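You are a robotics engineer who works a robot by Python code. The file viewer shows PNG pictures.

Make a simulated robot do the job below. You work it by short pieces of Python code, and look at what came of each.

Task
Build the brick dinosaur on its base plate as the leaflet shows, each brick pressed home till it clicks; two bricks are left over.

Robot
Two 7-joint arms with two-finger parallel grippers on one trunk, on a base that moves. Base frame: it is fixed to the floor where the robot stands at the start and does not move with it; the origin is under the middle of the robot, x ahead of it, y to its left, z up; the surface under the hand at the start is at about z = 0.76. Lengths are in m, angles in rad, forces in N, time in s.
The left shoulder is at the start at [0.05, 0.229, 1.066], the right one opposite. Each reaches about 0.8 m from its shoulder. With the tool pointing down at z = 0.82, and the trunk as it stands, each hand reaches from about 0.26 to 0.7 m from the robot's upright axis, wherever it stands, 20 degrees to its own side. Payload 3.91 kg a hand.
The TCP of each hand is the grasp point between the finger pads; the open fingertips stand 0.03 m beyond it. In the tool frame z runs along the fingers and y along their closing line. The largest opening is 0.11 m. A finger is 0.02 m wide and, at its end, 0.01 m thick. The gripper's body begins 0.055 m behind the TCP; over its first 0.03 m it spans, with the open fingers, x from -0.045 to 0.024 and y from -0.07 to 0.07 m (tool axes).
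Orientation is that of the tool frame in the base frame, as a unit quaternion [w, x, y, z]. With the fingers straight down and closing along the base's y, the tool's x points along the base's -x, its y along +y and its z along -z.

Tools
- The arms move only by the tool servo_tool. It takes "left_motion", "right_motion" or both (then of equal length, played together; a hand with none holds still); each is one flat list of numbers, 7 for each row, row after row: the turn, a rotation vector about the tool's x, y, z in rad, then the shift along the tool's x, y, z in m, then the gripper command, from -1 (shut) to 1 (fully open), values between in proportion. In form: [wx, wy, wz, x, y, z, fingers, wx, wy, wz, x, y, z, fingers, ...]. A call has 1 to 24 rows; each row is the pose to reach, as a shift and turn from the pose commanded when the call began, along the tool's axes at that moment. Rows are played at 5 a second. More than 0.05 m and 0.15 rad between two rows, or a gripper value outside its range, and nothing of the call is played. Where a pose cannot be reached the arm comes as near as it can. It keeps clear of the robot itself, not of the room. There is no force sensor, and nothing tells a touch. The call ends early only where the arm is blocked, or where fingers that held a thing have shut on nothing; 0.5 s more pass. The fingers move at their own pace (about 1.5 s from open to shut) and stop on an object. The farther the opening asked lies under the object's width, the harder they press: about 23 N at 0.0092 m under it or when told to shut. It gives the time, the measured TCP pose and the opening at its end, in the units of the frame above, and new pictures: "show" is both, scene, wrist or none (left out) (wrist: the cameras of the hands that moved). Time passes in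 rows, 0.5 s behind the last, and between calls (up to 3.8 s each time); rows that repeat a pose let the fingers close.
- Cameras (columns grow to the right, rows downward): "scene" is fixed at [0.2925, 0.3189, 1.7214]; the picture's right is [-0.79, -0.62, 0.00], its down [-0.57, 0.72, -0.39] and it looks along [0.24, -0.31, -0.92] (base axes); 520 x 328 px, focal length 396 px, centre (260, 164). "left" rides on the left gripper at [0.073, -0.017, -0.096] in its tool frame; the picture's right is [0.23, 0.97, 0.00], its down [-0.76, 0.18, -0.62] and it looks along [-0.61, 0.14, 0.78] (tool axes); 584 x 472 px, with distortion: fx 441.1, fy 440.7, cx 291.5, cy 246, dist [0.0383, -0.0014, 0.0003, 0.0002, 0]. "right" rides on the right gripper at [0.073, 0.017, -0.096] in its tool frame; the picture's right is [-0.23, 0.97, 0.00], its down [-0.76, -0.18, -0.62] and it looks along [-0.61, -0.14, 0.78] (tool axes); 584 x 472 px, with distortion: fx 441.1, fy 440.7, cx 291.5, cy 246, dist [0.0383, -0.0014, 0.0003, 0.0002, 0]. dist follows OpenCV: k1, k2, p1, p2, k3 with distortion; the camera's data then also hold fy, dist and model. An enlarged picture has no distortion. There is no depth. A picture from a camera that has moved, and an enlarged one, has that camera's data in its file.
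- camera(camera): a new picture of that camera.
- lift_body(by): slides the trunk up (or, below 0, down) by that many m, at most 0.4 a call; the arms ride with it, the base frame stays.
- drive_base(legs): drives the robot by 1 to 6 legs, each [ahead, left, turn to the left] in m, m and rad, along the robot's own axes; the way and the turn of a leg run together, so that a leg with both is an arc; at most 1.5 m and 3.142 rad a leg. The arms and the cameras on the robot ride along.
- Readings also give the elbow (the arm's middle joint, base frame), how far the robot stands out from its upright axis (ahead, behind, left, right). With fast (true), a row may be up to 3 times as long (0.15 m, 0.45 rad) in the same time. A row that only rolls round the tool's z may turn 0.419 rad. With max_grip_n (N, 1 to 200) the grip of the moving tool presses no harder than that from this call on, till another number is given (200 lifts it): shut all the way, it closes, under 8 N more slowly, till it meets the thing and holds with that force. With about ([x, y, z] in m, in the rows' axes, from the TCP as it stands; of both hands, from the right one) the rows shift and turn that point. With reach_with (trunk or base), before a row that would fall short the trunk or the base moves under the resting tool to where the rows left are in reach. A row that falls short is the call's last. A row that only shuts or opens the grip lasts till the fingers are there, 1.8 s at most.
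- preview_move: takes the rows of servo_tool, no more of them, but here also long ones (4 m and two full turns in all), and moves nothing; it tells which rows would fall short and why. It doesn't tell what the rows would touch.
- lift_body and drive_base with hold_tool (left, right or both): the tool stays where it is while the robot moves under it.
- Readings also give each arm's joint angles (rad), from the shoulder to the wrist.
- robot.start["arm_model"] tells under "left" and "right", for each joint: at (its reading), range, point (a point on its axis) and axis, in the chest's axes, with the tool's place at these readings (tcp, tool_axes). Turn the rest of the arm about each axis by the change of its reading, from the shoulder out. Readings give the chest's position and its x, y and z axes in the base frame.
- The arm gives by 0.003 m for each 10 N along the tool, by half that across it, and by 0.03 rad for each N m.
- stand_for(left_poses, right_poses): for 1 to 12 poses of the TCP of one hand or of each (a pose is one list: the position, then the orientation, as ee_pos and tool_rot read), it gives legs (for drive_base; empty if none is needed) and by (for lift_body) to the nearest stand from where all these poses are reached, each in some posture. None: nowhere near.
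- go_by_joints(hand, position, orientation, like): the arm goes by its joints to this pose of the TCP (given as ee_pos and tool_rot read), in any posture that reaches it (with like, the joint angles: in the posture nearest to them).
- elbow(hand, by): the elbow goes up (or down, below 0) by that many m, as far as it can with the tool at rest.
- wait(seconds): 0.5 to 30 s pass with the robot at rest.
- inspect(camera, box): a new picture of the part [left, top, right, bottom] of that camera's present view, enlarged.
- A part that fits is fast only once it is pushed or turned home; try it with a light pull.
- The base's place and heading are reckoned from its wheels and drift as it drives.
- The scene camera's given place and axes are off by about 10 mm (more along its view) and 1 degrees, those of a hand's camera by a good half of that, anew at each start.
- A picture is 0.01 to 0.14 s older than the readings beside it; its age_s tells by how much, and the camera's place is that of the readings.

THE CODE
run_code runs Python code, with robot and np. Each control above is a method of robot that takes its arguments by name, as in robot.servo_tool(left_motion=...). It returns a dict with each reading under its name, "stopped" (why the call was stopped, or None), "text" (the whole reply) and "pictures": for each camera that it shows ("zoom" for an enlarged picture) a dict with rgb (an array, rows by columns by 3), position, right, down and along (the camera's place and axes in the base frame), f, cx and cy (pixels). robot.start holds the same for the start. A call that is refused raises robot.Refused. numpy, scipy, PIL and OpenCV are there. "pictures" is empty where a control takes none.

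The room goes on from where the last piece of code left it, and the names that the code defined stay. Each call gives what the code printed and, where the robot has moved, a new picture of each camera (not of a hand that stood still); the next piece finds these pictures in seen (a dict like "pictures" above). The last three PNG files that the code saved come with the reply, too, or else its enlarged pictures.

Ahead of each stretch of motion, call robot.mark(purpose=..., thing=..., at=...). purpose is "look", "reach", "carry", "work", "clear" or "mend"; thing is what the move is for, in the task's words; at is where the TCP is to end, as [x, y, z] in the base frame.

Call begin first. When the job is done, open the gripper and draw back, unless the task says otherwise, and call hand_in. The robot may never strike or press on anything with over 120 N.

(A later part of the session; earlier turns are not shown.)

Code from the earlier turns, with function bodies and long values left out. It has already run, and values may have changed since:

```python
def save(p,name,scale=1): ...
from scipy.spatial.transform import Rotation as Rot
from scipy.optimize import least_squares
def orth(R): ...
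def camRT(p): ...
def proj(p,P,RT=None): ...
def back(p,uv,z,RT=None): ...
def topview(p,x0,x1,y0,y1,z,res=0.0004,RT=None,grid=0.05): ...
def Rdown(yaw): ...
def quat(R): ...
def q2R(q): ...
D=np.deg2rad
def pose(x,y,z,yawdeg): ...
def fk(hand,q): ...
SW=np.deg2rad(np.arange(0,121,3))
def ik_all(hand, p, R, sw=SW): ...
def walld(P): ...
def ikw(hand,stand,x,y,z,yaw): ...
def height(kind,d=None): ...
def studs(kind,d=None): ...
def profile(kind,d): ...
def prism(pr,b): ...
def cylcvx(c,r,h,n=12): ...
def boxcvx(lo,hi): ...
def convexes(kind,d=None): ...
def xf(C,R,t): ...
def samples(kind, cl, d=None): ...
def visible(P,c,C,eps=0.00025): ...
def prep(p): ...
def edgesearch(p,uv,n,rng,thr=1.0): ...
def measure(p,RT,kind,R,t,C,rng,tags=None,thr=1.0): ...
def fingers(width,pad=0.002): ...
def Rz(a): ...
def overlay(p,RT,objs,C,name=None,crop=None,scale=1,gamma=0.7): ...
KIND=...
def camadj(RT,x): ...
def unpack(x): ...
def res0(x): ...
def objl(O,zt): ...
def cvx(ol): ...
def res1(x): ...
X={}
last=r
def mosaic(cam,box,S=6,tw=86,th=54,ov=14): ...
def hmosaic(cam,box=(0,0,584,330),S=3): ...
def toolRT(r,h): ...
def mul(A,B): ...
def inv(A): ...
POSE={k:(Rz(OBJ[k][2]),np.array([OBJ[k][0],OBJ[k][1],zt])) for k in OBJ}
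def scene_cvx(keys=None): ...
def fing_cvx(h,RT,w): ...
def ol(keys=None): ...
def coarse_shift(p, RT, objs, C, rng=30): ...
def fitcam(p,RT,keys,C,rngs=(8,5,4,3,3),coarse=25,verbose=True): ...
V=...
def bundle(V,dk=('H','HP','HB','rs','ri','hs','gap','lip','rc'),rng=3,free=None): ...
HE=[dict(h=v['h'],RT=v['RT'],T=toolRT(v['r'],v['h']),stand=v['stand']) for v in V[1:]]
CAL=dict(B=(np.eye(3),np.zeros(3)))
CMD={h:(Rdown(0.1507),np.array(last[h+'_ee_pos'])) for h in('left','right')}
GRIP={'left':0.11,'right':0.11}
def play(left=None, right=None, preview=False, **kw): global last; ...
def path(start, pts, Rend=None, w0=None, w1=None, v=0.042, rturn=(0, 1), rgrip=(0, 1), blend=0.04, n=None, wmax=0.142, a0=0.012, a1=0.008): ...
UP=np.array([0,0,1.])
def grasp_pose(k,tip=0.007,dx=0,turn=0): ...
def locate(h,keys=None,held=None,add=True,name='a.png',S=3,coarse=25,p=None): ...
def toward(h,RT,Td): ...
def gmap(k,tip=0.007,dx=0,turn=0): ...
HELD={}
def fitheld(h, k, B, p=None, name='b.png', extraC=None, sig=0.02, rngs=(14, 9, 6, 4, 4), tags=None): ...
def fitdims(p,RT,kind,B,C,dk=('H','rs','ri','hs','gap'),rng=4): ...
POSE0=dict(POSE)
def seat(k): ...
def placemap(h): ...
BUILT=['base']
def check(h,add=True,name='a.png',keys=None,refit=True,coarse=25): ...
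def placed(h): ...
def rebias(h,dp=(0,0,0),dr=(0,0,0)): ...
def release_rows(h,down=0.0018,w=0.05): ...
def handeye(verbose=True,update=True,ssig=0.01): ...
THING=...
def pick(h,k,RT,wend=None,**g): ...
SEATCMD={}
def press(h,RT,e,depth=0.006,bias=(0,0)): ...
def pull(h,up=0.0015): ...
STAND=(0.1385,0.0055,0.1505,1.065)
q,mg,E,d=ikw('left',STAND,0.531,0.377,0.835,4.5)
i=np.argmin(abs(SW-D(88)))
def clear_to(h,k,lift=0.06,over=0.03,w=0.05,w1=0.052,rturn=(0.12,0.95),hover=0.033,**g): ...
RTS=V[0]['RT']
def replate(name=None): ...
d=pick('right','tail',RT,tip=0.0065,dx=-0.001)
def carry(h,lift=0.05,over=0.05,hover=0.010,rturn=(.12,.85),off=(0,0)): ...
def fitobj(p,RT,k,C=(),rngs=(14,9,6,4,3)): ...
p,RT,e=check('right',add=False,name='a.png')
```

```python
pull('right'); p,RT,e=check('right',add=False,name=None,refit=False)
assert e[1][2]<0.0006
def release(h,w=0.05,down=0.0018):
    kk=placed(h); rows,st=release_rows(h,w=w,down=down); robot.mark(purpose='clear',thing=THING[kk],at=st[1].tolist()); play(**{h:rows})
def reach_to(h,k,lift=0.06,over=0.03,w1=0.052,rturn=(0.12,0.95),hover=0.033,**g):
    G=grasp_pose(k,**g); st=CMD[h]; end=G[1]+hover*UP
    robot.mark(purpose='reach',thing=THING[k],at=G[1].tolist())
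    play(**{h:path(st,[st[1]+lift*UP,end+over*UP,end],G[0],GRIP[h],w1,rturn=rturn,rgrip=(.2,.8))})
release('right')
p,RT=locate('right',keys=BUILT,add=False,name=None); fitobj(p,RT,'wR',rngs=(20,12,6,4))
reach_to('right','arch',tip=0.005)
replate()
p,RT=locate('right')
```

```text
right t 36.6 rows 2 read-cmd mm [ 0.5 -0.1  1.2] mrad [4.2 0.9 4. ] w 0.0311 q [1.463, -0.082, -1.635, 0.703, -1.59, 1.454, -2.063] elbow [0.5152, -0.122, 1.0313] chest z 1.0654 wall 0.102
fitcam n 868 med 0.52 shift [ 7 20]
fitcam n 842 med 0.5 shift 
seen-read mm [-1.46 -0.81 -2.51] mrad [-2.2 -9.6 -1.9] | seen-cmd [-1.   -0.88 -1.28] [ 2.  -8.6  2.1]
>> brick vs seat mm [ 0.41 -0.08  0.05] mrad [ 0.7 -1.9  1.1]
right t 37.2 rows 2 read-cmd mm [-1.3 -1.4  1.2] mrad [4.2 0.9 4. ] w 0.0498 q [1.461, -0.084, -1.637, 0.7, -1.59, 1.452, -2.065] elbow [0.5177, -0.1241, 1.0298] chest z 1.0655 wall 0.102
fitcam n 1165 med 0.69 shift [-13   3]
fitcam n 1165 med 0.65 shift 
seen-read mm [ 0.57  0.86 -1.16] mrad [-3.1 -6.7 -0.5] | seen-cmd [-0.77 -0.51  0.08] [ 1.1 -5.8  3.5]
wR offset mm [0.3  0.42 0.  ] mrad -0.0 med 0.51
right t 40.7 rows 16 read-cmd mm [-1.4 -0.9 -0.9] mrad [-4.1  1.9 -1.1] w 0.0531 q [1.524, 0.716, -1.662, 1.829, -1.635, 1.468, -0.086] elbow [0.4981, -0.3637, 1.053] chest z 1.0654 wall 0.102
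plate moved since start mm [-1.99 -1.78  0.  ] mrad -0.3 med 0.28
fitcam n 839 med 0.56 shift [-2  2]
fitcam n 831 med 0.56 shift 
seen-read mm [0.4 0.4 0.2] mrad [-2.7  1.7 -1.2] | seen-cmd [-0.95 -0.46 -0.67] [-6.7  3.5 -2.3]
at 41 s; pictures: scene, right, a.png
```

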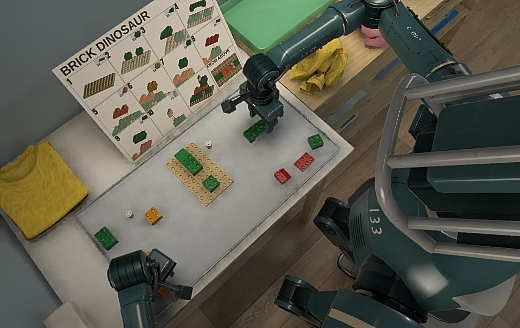

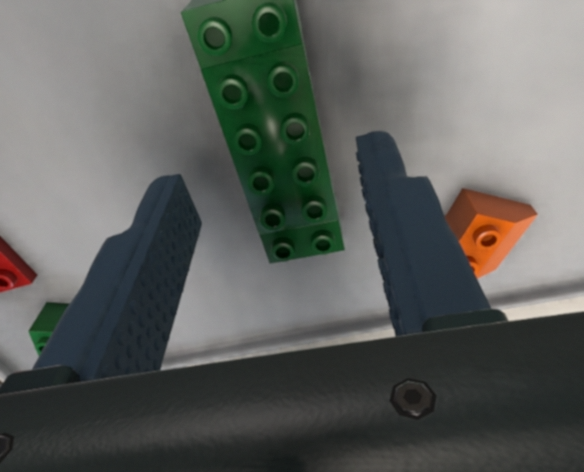

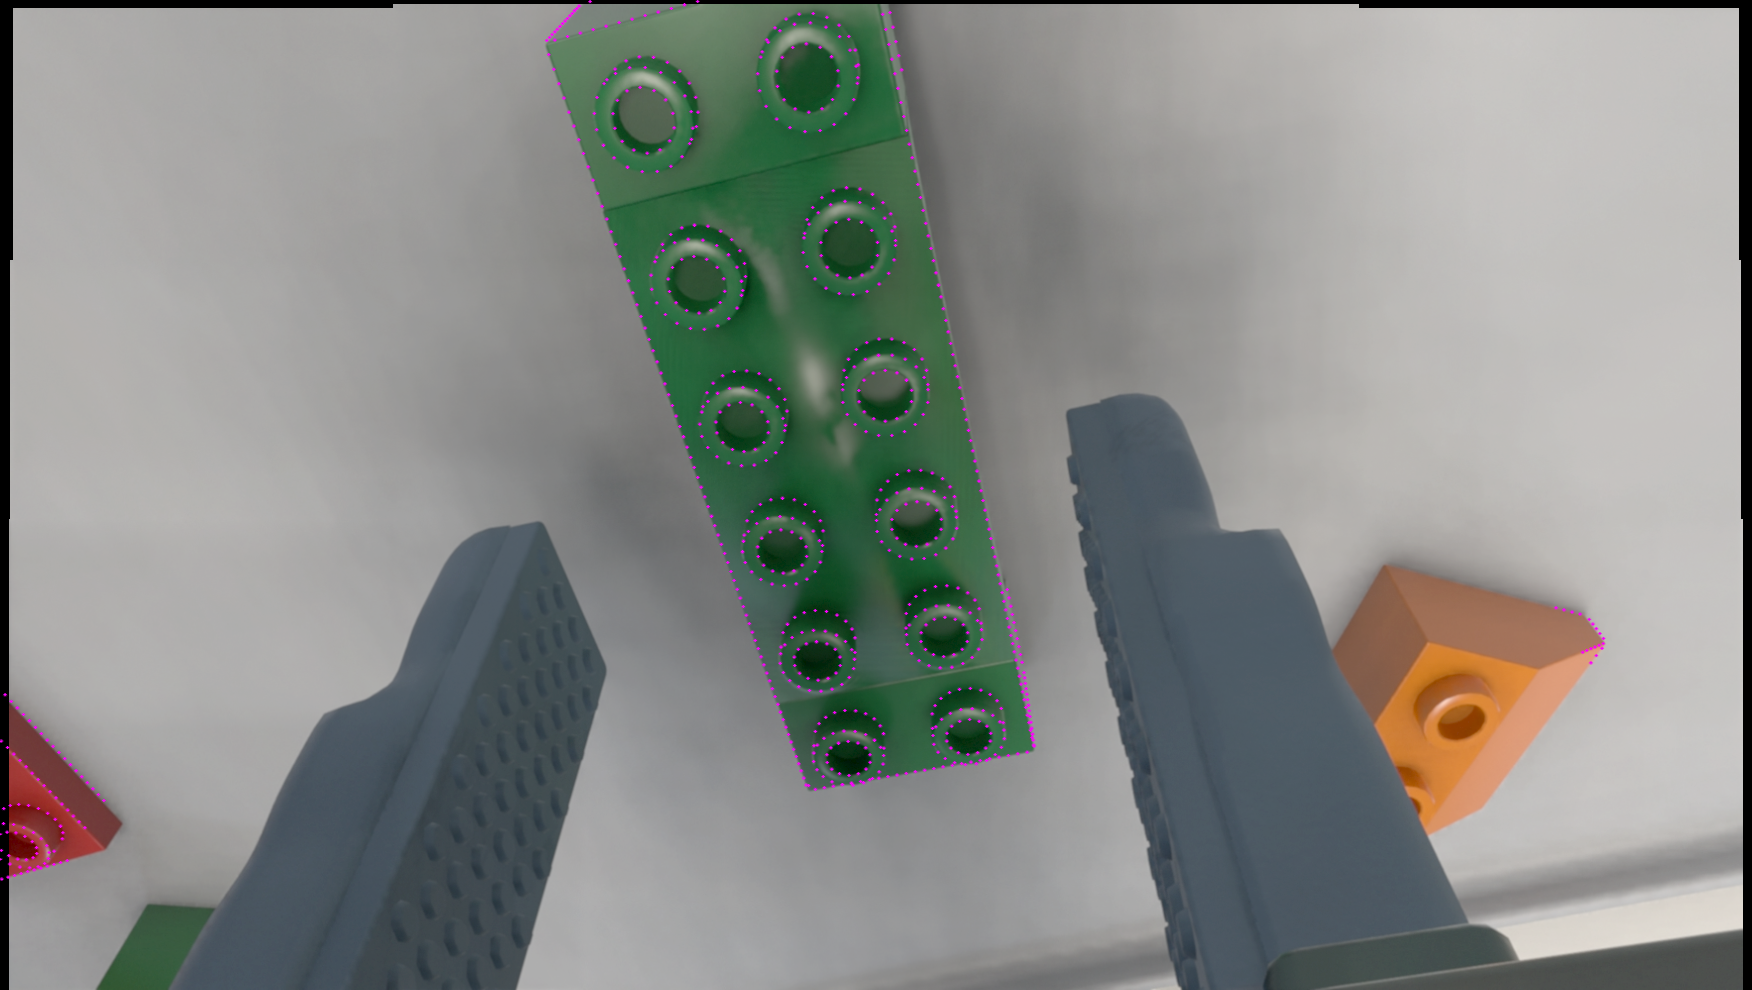

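```python
d=pick('right','arch',RT,tip=0.005)
assert d<0.003 and last['right_width']>0.028
rebias('right',(-0.7,-0.7,0))
carry('right',0.065,0.04,rturn=(.13,.88))
p,RT,e=check('right')
```

```text
right t 42.3 rows 5 read-cmd mm [-0.6 -0.8  0.6] mrad [ 0.4  4.2 -3.4] w 0.0308 q [1.464, 0.71, -1.686, 1.803, -1.691, 1.403, -0.099] elbow [0.4951, -0.3624, 1.0376] chest z 1.0654 wall 0.102
held arch n 641 / 648 med 0.45 pos [ 0.25 -0.2  35.1 ] drot mrad [-1.2 -6.7  3.8]
right t 46.2 rows 17 read-cmd mm [-0.4  0.6  0.1] mrad [-3.6 -4.6 -1. ] w 0.0308 q [1.513, 0.049, -1.634, 1.164, -1.597, 1.491, -1.737] elbow [0.529, -0.1647, 1.0464] chest z 1.0677 wall 0.101
held arch n 645 / 650 med 0.42 pos [ 0.3  -0.21 35.08] drot mrad [-0.8  1.2  0.3]
fitcam n 685 med 0.41 shift [2 1]
fitcam n 678 med 0.39 shift 
seen-read mm [-0.29 -0.38 -0.41] mrad [ 1.3 -2.9 -0.7] | seen-cmd [-0.74  0.21 -0.29] [-2.3 -7.4 -1.7]
>> brick vs seat mm [-0.54  0.05  9.73] mrad [-0.4 -6.5 -2. ]
at 46 s; pictures: scene, right, b.png, a.png
```

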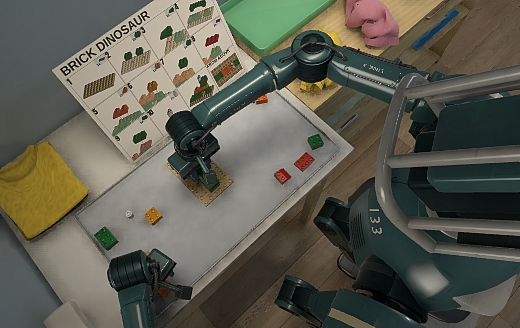

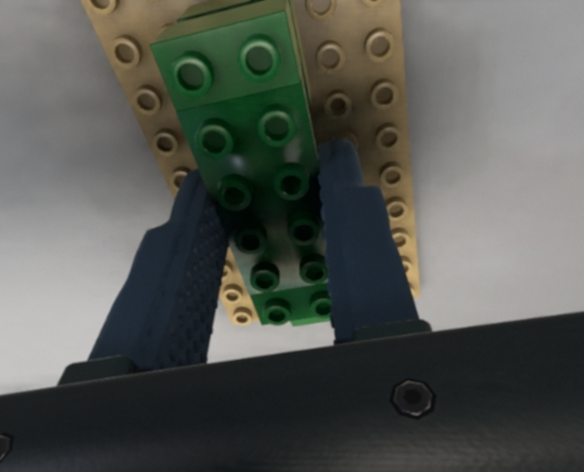

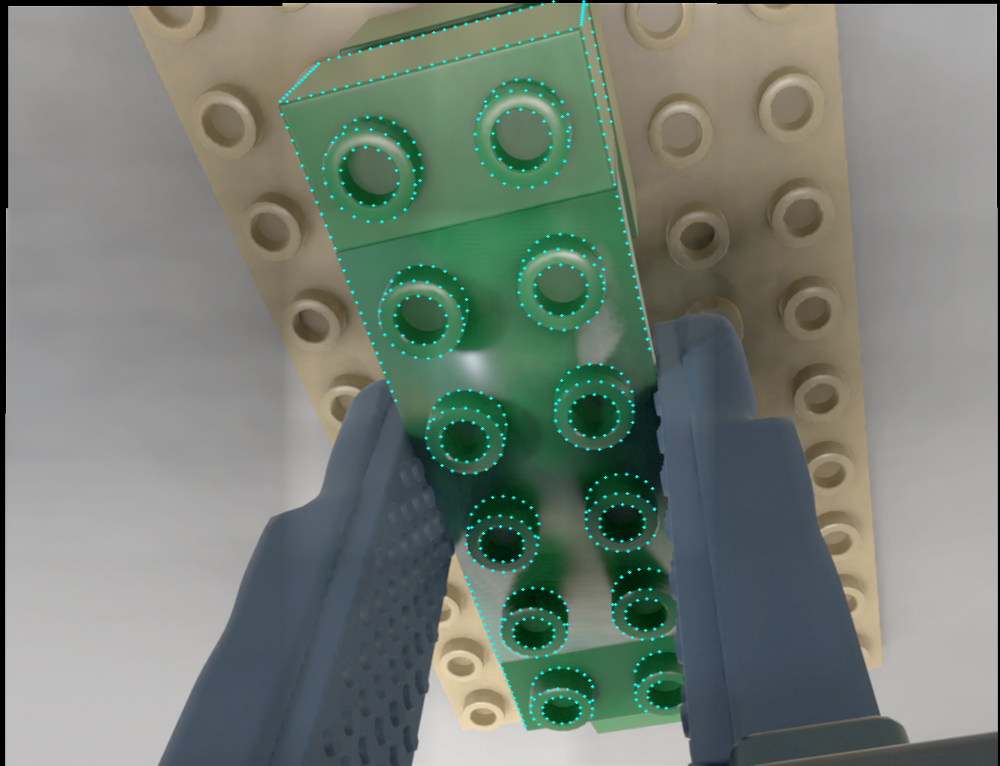

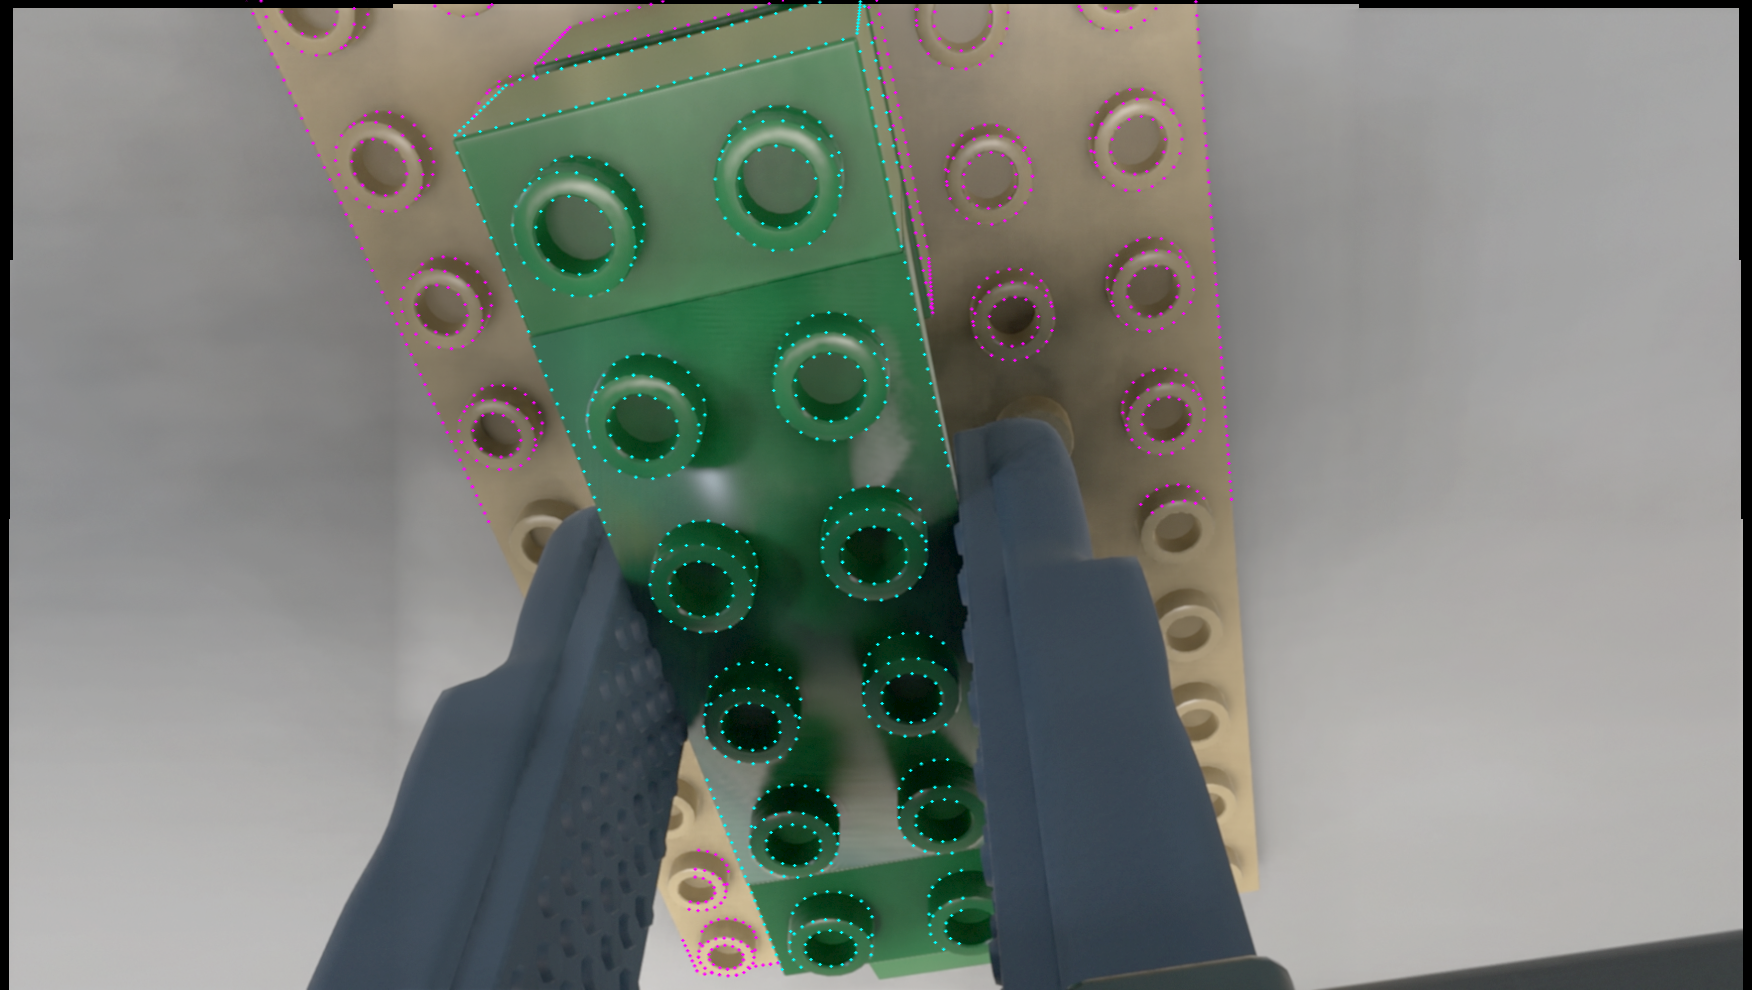

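```python
press('right',RT,e,depth=0.007)
p,RT,e=check('right',add=False,name=None)
```

```text
right t 47.8 rows 7 read-cmd mm [-1.  -0.4  8.1] mrad [ 2.1 -2.4 -3. ] w 0.0308 q [1.494, 0.044, -1.639, 1.145, -1.602, 1.475, -1.751] elbow [0.5253, -0.1625, 1.0403] chest z 1.0681 wall 0.101
held arch n 646 / 650 med 0.42 pos [ 0.22 -0.26 35.14] drot mrad [ 1.  -2.1 -0.3]
fitcam n 643 med 0.41 shift [-5  1]
fitcam n 653 med 0.38 shift 
seen-read mm [ 0.56  0.5  -1.21] mrad [-1.1 -0.9  1.6] | seen-cmd [-0.46  0.11  6.85] [ 1.  -3.3 -1.4]
>> brick vs seat mm [0.14 0.   0.07] mrad [ 1.5 -0.6  0.6]
at 48 s; pictures: scene, right, b.png
```

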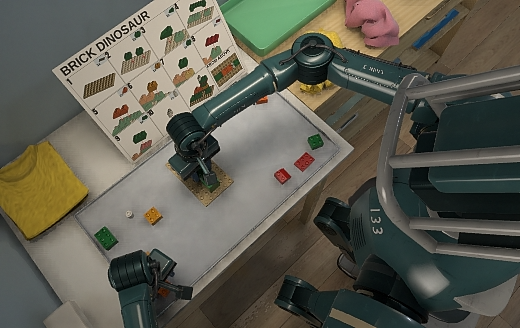

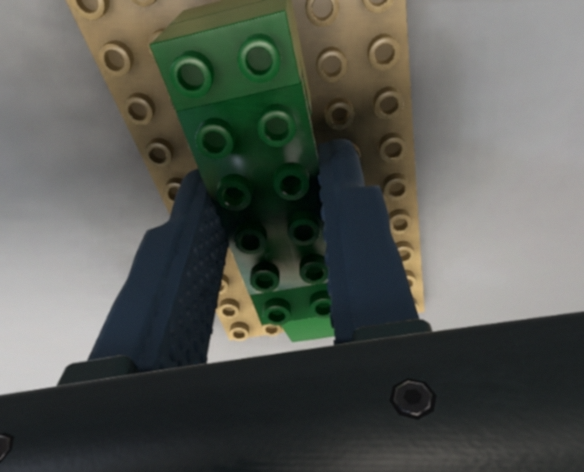

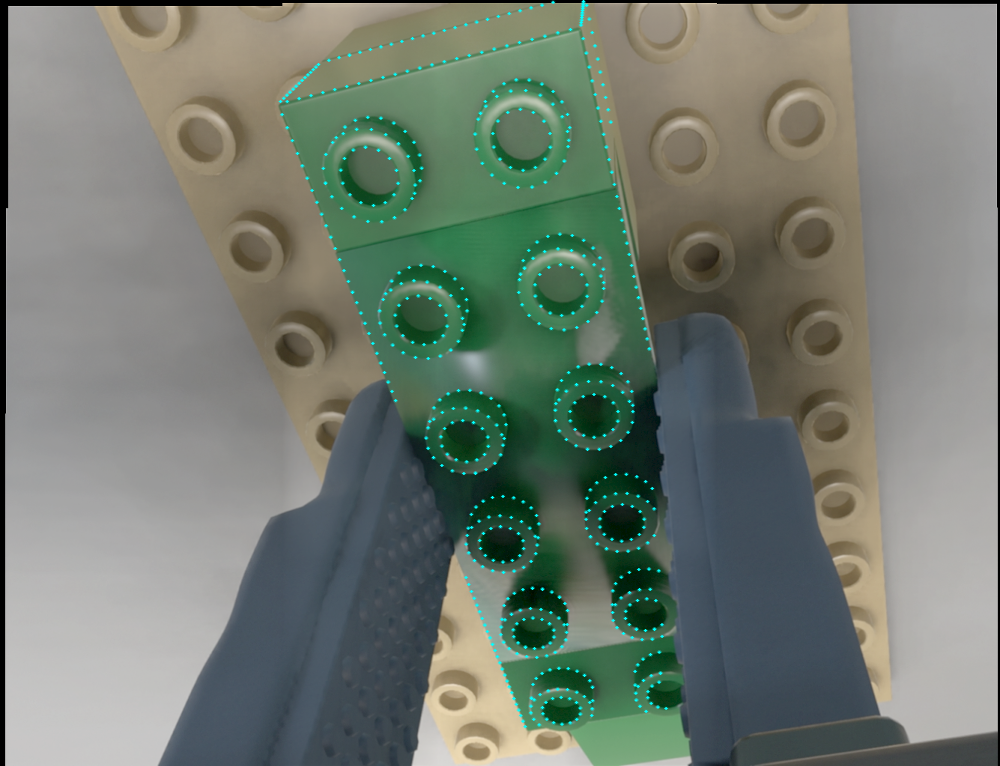

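```python
pull('right'); p,RT,e=check('right',add=False,name=None,refit=False)
assert e[1][2]<0.0006
clear_to('right','oR',lift=0.05,over=0.04,tip=0.004,dx=-0.001)
replate()
p,RT=locate('left',name=None)
d=pick('left','oL',RT,tip=0.004,dx=-0.001)
assert d<0.003 and last['left_width']>0.028
carry('left',0.07,0.04)
p,RT,e=check('left')
```

```text
right t 48.6 rows 2 read-cmd mm [-0.9 -0.4 -0. ] mrad [ 2.2 -0.4 -3. ] w 0.0308 q [1.497, 0.047, -1.639, 1.15, -1.599, 1.478, -1.749] elbow [0.527, -0.162, 1.0438] chest z 1.0671 wall 0.101
fitcam n 646 med 0.4 shift [-4  2]
fitcam n 652 med 0.39 shift 
seen-read mm [ 0.46  0.48 -1.6 ] mrad [-1.2 -2.9  1.7] | seen-cmd [-0.46  0.1  -1.64] [ 1.  -3.3 -1.3]
>> brick vs seat mm [ 0.14 -0.01  0.09] mrad [ 1.5 -0.6  0.7]
right t 52.2 rows 15 read-cmd mm [-1.7  0.  -0.3] mrad [ 3.7 -1.4  3.8] w 0.0526 q [1.517, 0.838, -1.644, 1.649, -1.614, 1.456, -1.468] elbow [0.4762, -0.3965, 1.0545] chest z 1.0663 wall 0.102
plate moved since start mm [-2.36 -1.86  0.  ] mrad -2.4 med 0.3
fitcam n 491 med 0.4 shift [-2  2]
fitcam n 471 med 0.38 shift 
seen-read mm [ 0.23  0.18 -0.92] mrad [ 2.1  1.  -0.4] | seen-cmd [-0.56 -1.04 -0.79] [ 0.2 -1.1  1. ]
left t 53.8 rows 5 read-cmd mm [-0.8 -0.4  0.3] mrad [ 0.3 -3.1  2.4] w 0.0312 q [1.396, 1.086, -1.606, 1.81, -1.696, 1.407, -2.464] elbow [0.2699, 0.5258, 1.0351] chest z 1.0663 wall 0.101
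held oL n 219 / 219 med 0.35 pos [-0.39  0.1  33.5 ] drot mrad [-3.5 -6.6  2.4]
left t 57.1 rows 14 read-cmd mm [-0.5  0.3 -0.6] mrad [-3.  -0.6  4.5] w 0.0307 q [1.511, 0.182, -1.562, 1.169, -1.616, 1.546, -2.44] elbow [0.4533, 0.3192, 1.0484] chest z 1.0658 wall 0.274
held oL n 218 / 218 med 0.52 pos [-0.3   0.01 33.25] drot mrad [ 3.4 -2.   1.5]
fitcam n 1130 med 0.47 shift [9 1]
fitcam n 1121 med 0.46 shift 
seen-read mm [-0.04 -1.14 -0.7 ] mrad [-0.3 -4.2 -1.6] | seen-cmd [-0.52 -0.88 -1.28] [-3.3 -4.8  2.9]
>> brick vs seat mm [-0.3  -1.12  8.98] mrad [-6.  -7.2  1.5]
at 57 s; pictures: scene, right, left, b.png, a.png
```

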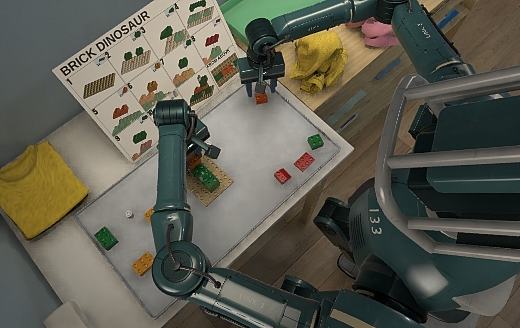

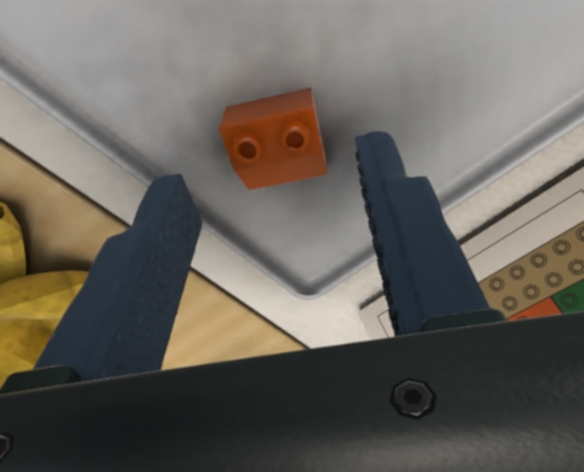

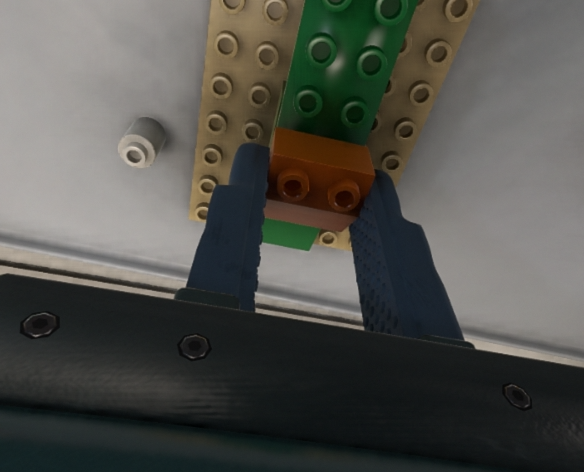

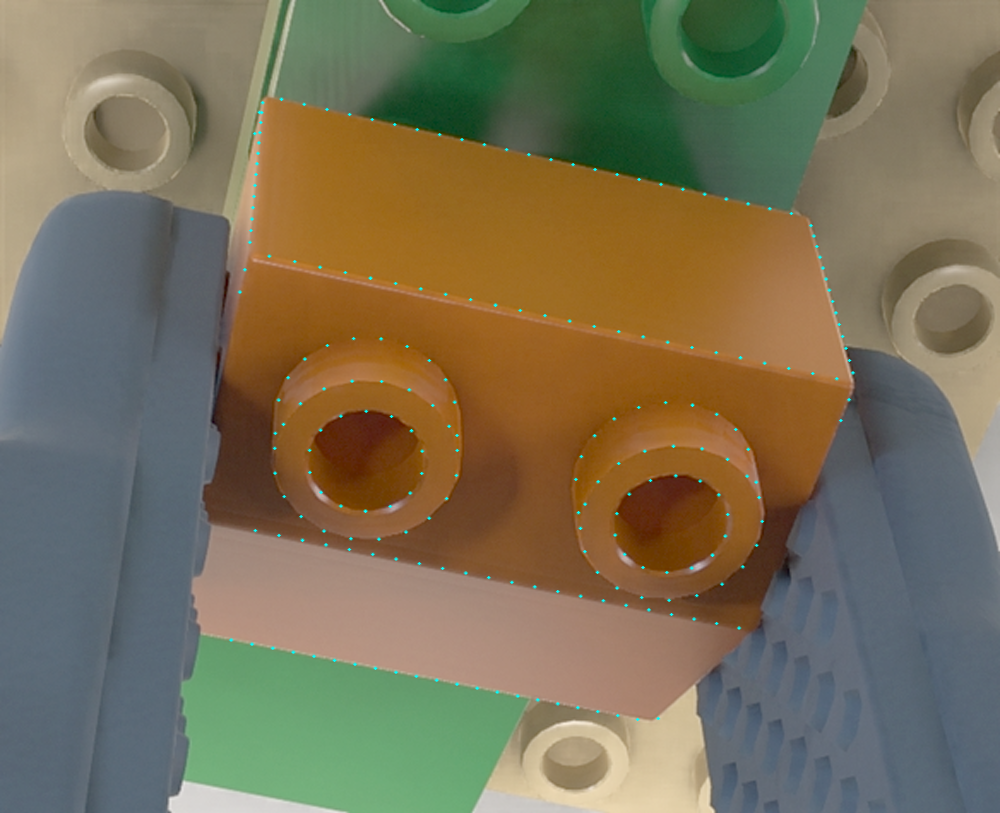

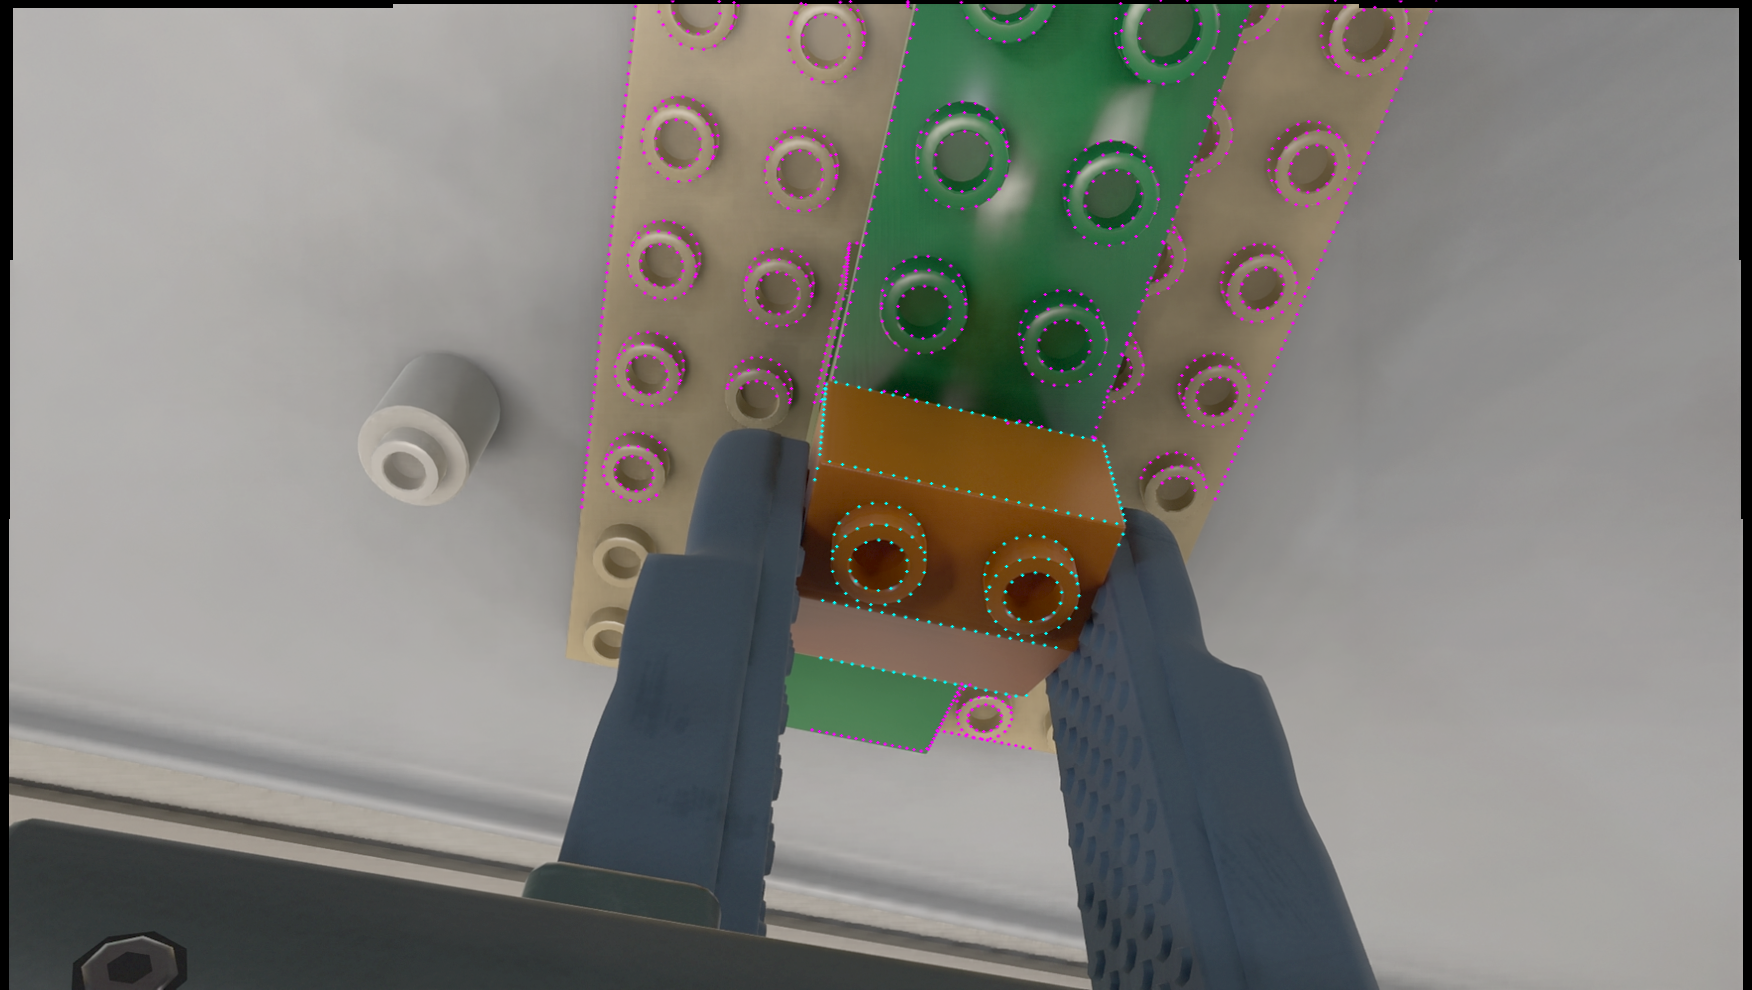

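```python
press('left',RT,e,depth=0.0065)
p,RT,e=check('left',add=False,name=None)
assert abs(e[1][2])<0.0007
z0=e[1][2]
pull('left'); p,RT,e=check('left',add=False,name=None,refit=False)
```

```text
left t 58.6 rows 6 read-cmd mm [-1.7 -0.2  6. ] mrad [-0.4 -0.8  4. ] w 0.0307 q [1.497, 0.176, -1.571, 1.155, -1.625, 1.539, -2.447] elbow [0.4526, 0.3176, 1.0448] chest z 1.0656 wall 0.276
held oL n 219 / 219 med 0.48 pos [-0.4   0.1  33.15] drot mrad [ -2.3 -13.7  -2.1]
fitcam n 1069 med 0.51 shift [  9 -10]
fitcam n 1083 med 0.5 shift 
seen-read mm [ 1.16 -0.92 -0.34] mrad [ 0.2 -6.7 -0.1] | seen-cmd [-0.55 -1.13  5.65] [-0.2 -7.4  3.8]
>> brick vs seat mm [ 0.13 -0.03  0.53] mrad [  2.9 -18.8   3. ]
left t 60.0 rows 2 read-cmd mm [-1.   0.2  1.1] mrad [-0.2  1.2  5.9] w 0.0307 q [1.503, 0.178, -1.569, 1.159, -1.621, 1.543, -2.445] elbow [0.4541, 0.3231, 1.0453] chest z 1.0657 wall 0.270
fitcam n 1041 med 1.4 shift [18  3]
fitcam n 1019 med 1.11 shift 
seen-read mm [-0.17 -1.65 -1.05] mrad [-5.6 -7.1 -3.7] | seen-cmd [-1.18 -1.46  0.04] [-5.8 -5.8  2.2]
>> brick vs seat mm [-0.48 -0.63  2.92] mrad [ -2.9 -18.    1.4]
at 60 s; pictures: scene, left, b.png
```

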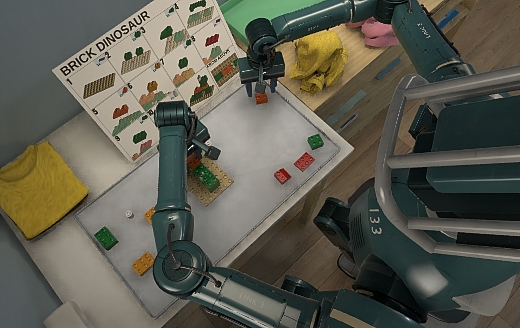

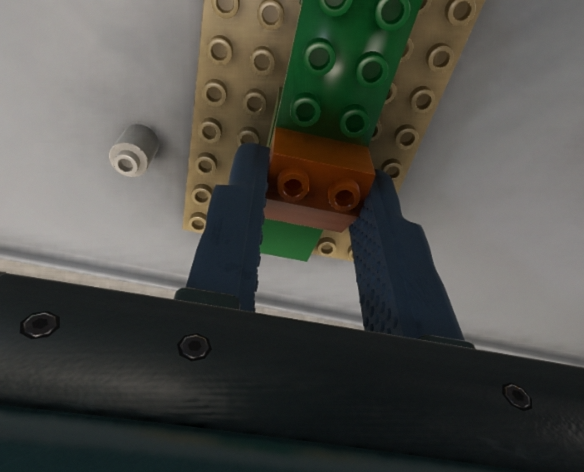

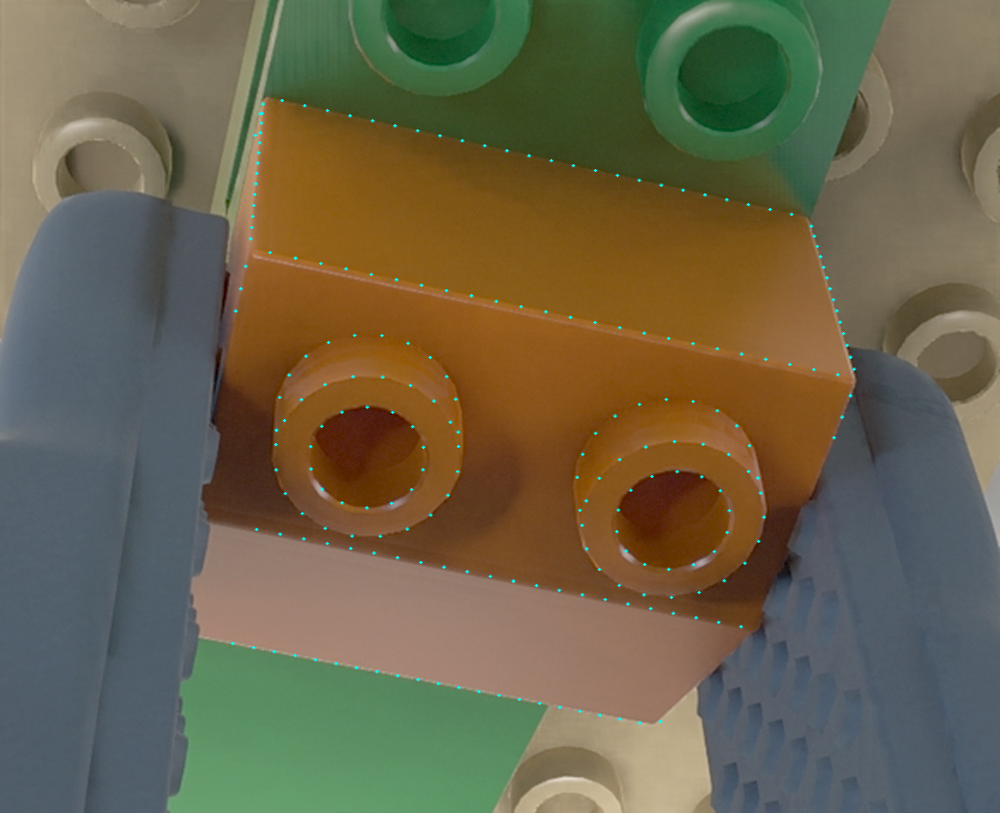

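```python
p,RT,e=check('left',add=False,coarse=0)
p,RT,e=check('left',add=False,coarse=12,refit=False,keys=None)
```

```text
held oL n 219 / 219 med 0.46 pos [-0.42  0.09 33.16] drot mrad [ 0.4 -0.  -0.1]
fitcam n 991 med 1.29 shift 
fitcam n 962 med 0.94 shift 
seen-read mm [ 1.87 -1.48 -1.3 ] mrad [ 6.2 22.4 -6.7] | seen-cmd [ 0.86 -1.29 -0.2 ] [ 6.  23.6 -0.8]
>> brick vs seat mm [0.51 0.07 2.68] mrad [ 4.3 12.7 -1.5]
fitcam n 1109 med 0.5 shift [11  7]
fitcam n 1083 med 0.51 shift 
seen-read mm [ 0.53 -1.31 -3.46] mrad [ 0.3 -5.7 -2.7] | seen-cmd [-0.48 -1.12 -2.37] [ 0.1 -4.5  3.3]
>> brick vs seat mm [ 0.11 -0.03  0.5 ] mrad [  2.3 -15.9   2.6]
at 60 s; pictures: b.png, a.png
```

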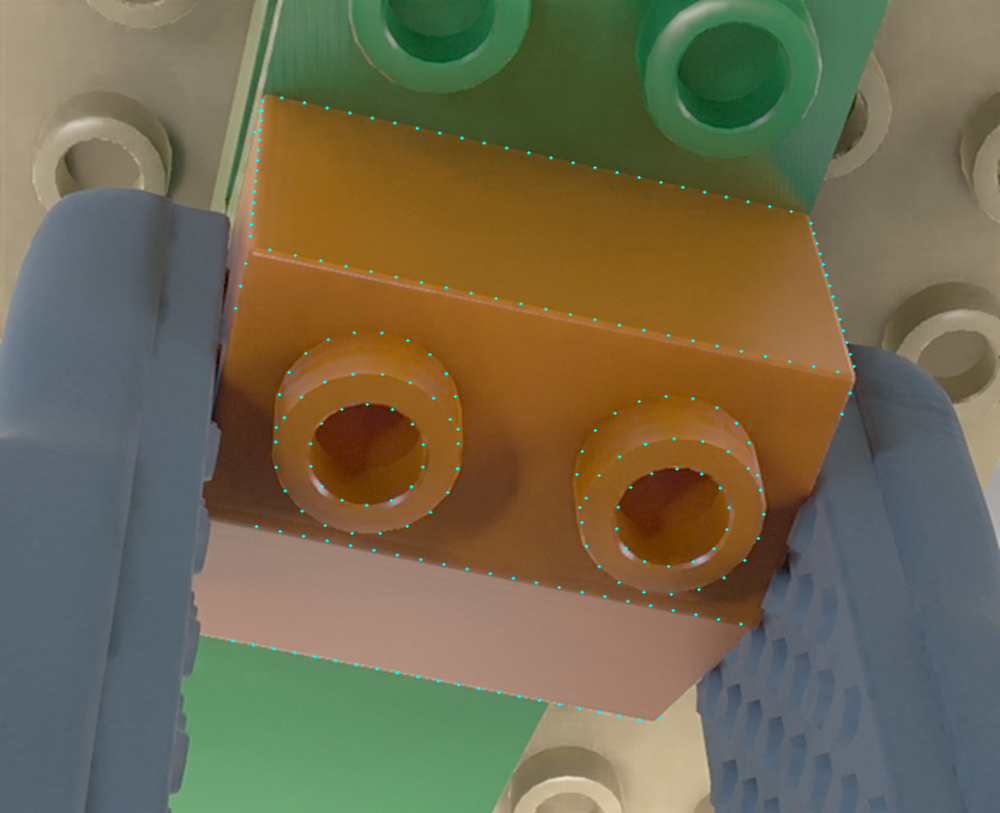

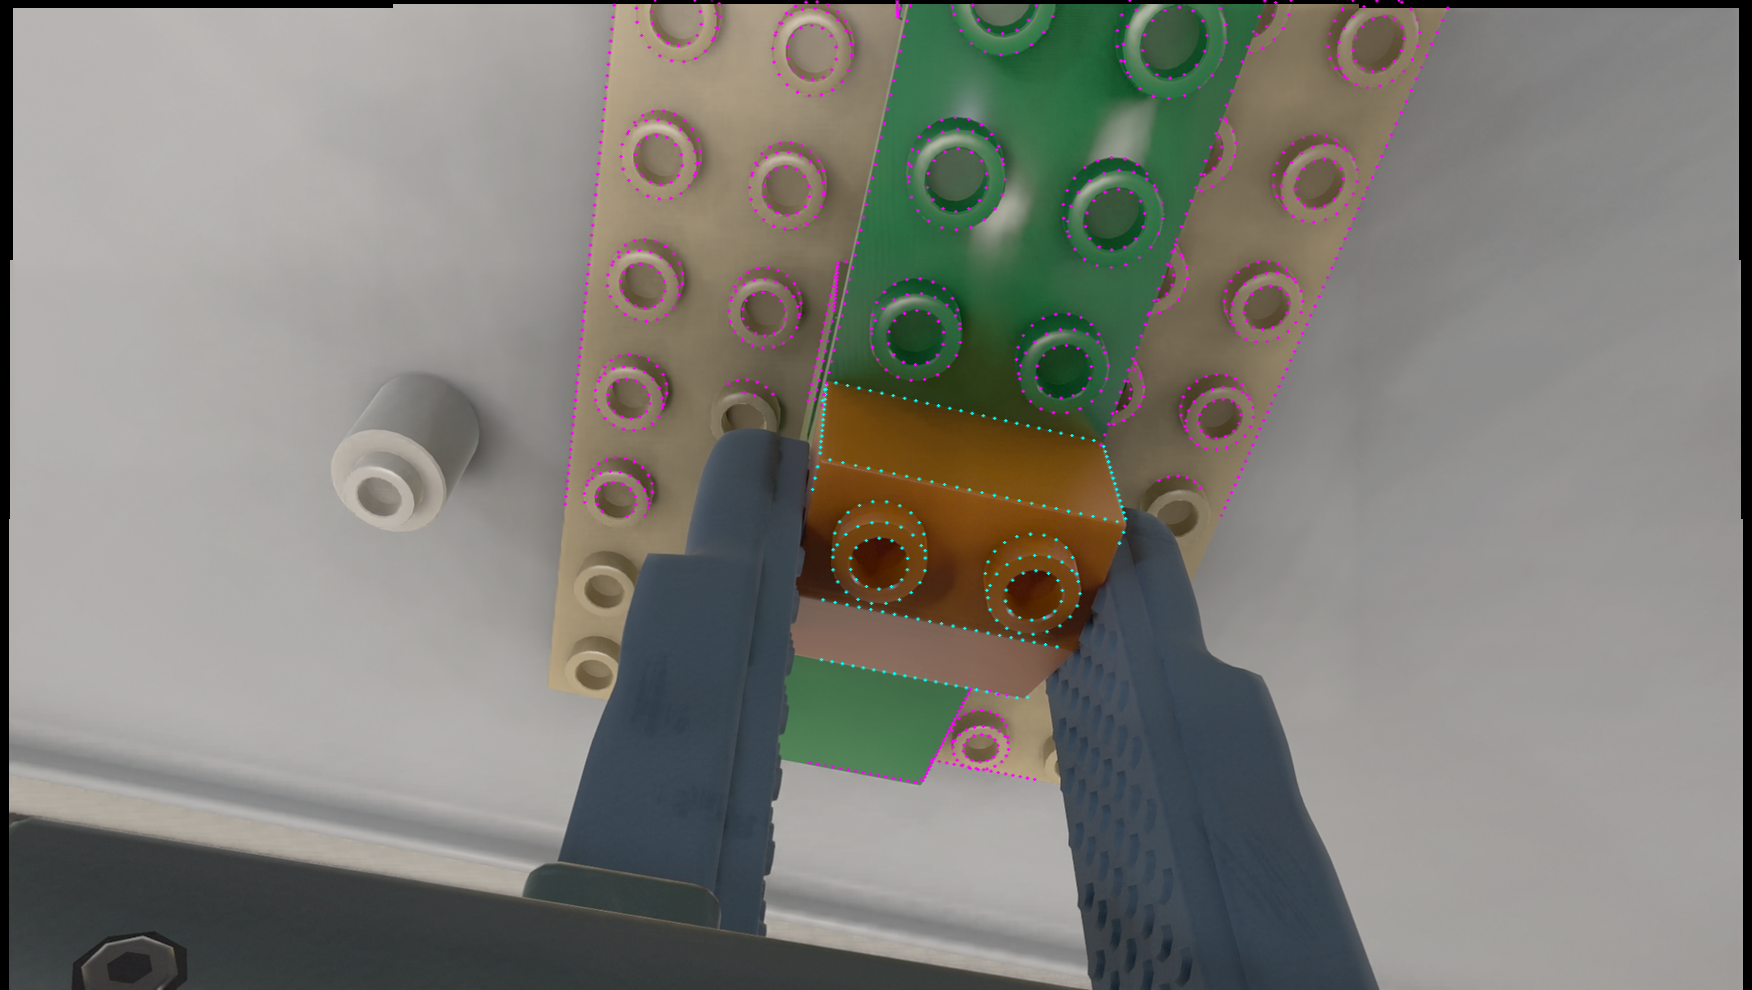

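```python
def locate(h,keys=None,held=None,add=True,name='a.png',S=3,coarse=25,p=None,RTi=None):
    p=p or hmosaic(h,S=S); keys=keys or [k for k in POSE]; w=last[h+'_width']
    RTn=mul(inv(CAL['B']),mul(toolRT(last,h),X[h]))
    def occ(RT):
        C=scene_cvx(keys)+fing_cvx(h,RT,w)
        if held: C+=xf(convexes(KIND[held[0]]),*mul(RT,held[1]))
        return C
    def score(RT):
        C=occ(RT); Ms=[m for m in(measure(p,RT,KIND[k],*POSE[k],C,4) for k in keys) if m]
        return sum((abs(m['s'])<1).sum() for m in Ms)/sum(m['nvis'] for m in Ms)
    best=None
    for RT0_,co in ([(RTi,0)] if RTi else [])+[(RTn,coarse),((RTn[0],RTn[1]-0.002*UP),coarse),((RTn[0],RTn[1]+0.002*UP),coarse)]:
        RT=fitcam(p,RT0_,keys,occ(RT0_),coarse=co,rngs=(10,7,5),verbose=False); RT=fitcam(p,RT,keys,occ(RT),coarse=0,rngs=(5,4,4),verbose=False); sc=score(RT)
        if best is None or sc>best[0]: best=(sc,RT)
        if sc>0.6: break
    sc,RT=best
    T=toolRT(last,h); E=mul(CAL['B'],mul(RT,inv(X[h])))
    print('inliers %.2f'%sc,'seen-read mm',((E[1]-T[1])*1e3).round(2),'| seen-cmd',((E[1]-CMD[h][1])*1e3).round(2),(Rot.from_matrix(E[0]@CMD[h][0].T).as_rotvec()*1e3).round(1))
    if add: HE.append(dict(h=h,RT=RT,T=T,stand=1,cmd=CMD[h],r=last))
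    if name: overlay(p,RT,ol(keys),occ(RT),name,gamma=0.6)
    return p,RT
def repress(h,pitch=0,roll=0,depth=0.008,dz=0):
    k,B=HELD[h]; Tc=mul(mul(mul(SEATCMD[h],B),(Rot.from_rotvec([roll,pitch,0]).as_matrix(),np.array([0,0,dz]))),inv(B)); SEATCMD[h]=Tc
    robot.mark(purpose='work',thing=THING[k],at=Tc[1].tolist())
    z0=(CMD[h][1]-Tc[1])[2]
    play(**{h:[(Tc[0],Tc[1]+z*UP,0) for z in np.linspace(z0,-depth,int(np.ceil(abs(z0+depth)/0.0035))+1)[1:]]})
repress('left',pitch=0.02,depth=0.0075,dz=-0.0006)
p,RT,e=check('left',add=False,name=None)
```

```text
left t 60.7 rows 3 read-cmd mm [-0.7 -0.3  8.1] mrad [-0.3 -6.7 -2.2] w 0.0307 q [1.497, 0.164, -1.569, 1.131, -1.616, 1.55, -2.466] elbow [0.4551, 0.3168, 1.044] chest z 1.0664 wall 0.276
held oL n 219 / 219 med 0.46 pos [-0.42  0.1  33.15] drot mrad [-0.1 -0.2 -0. ]
inliers 0.71 seen-read mm [-0.07 -0.76 -0.85] | seen-cmd [-0.74 -1.08  7.25] [ -0.9 -10.9   1.2]
>> brick vs seat mm [ 0.07 -0.01  0.52] mrad [ 2.4 -2.6  0.5]
at 61 s; pictures: scene, b.png
```

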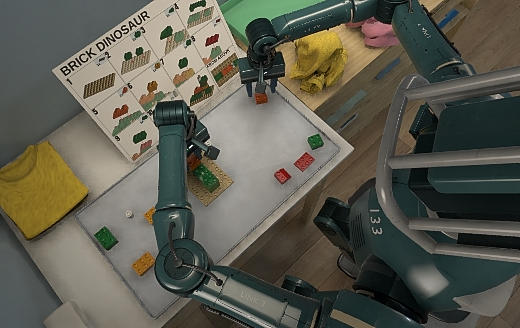

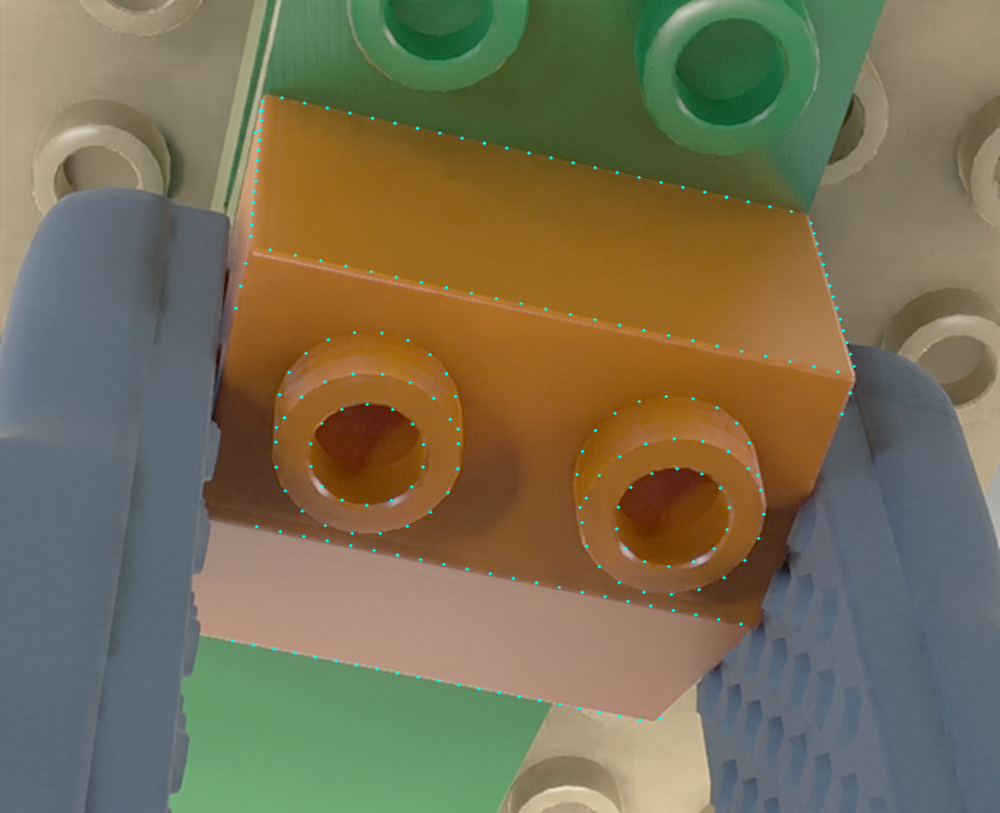

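```python
repress('left',depth=0.0102)
p,RT,e=check('left',add=False,name=None)
```

```text
left t 61.1 rows 1 read-cmd mm [-0.8 -0.3 10.7] mrad [-2.4 -8.6 -2.2] w 0.0307 q [1.497, 0.168, -1.569, 1.134, -1.618, 1.546, -2.464] elbow [0.4548, 0.3186, 1.0421] chest z 1.0663 wall 0.275
held oL n 219 / 219 med 0.47 pos [-0.43  0.1  33.15] drot mrad [ 0.  -0.1 -0.1]
inliers 0.71 seen-read mm [-0.04 -0.75 -0.8 ] | seen-cmd [-0.81 -1.06  9.9 ] [ -1.5 -13.    1.5]
>> brick vs seat mm [ 0.08 -0.01  0.47] mrad [ 2.1 -4.9  1. ]
at 61 s; pictures: scene, b.png
```

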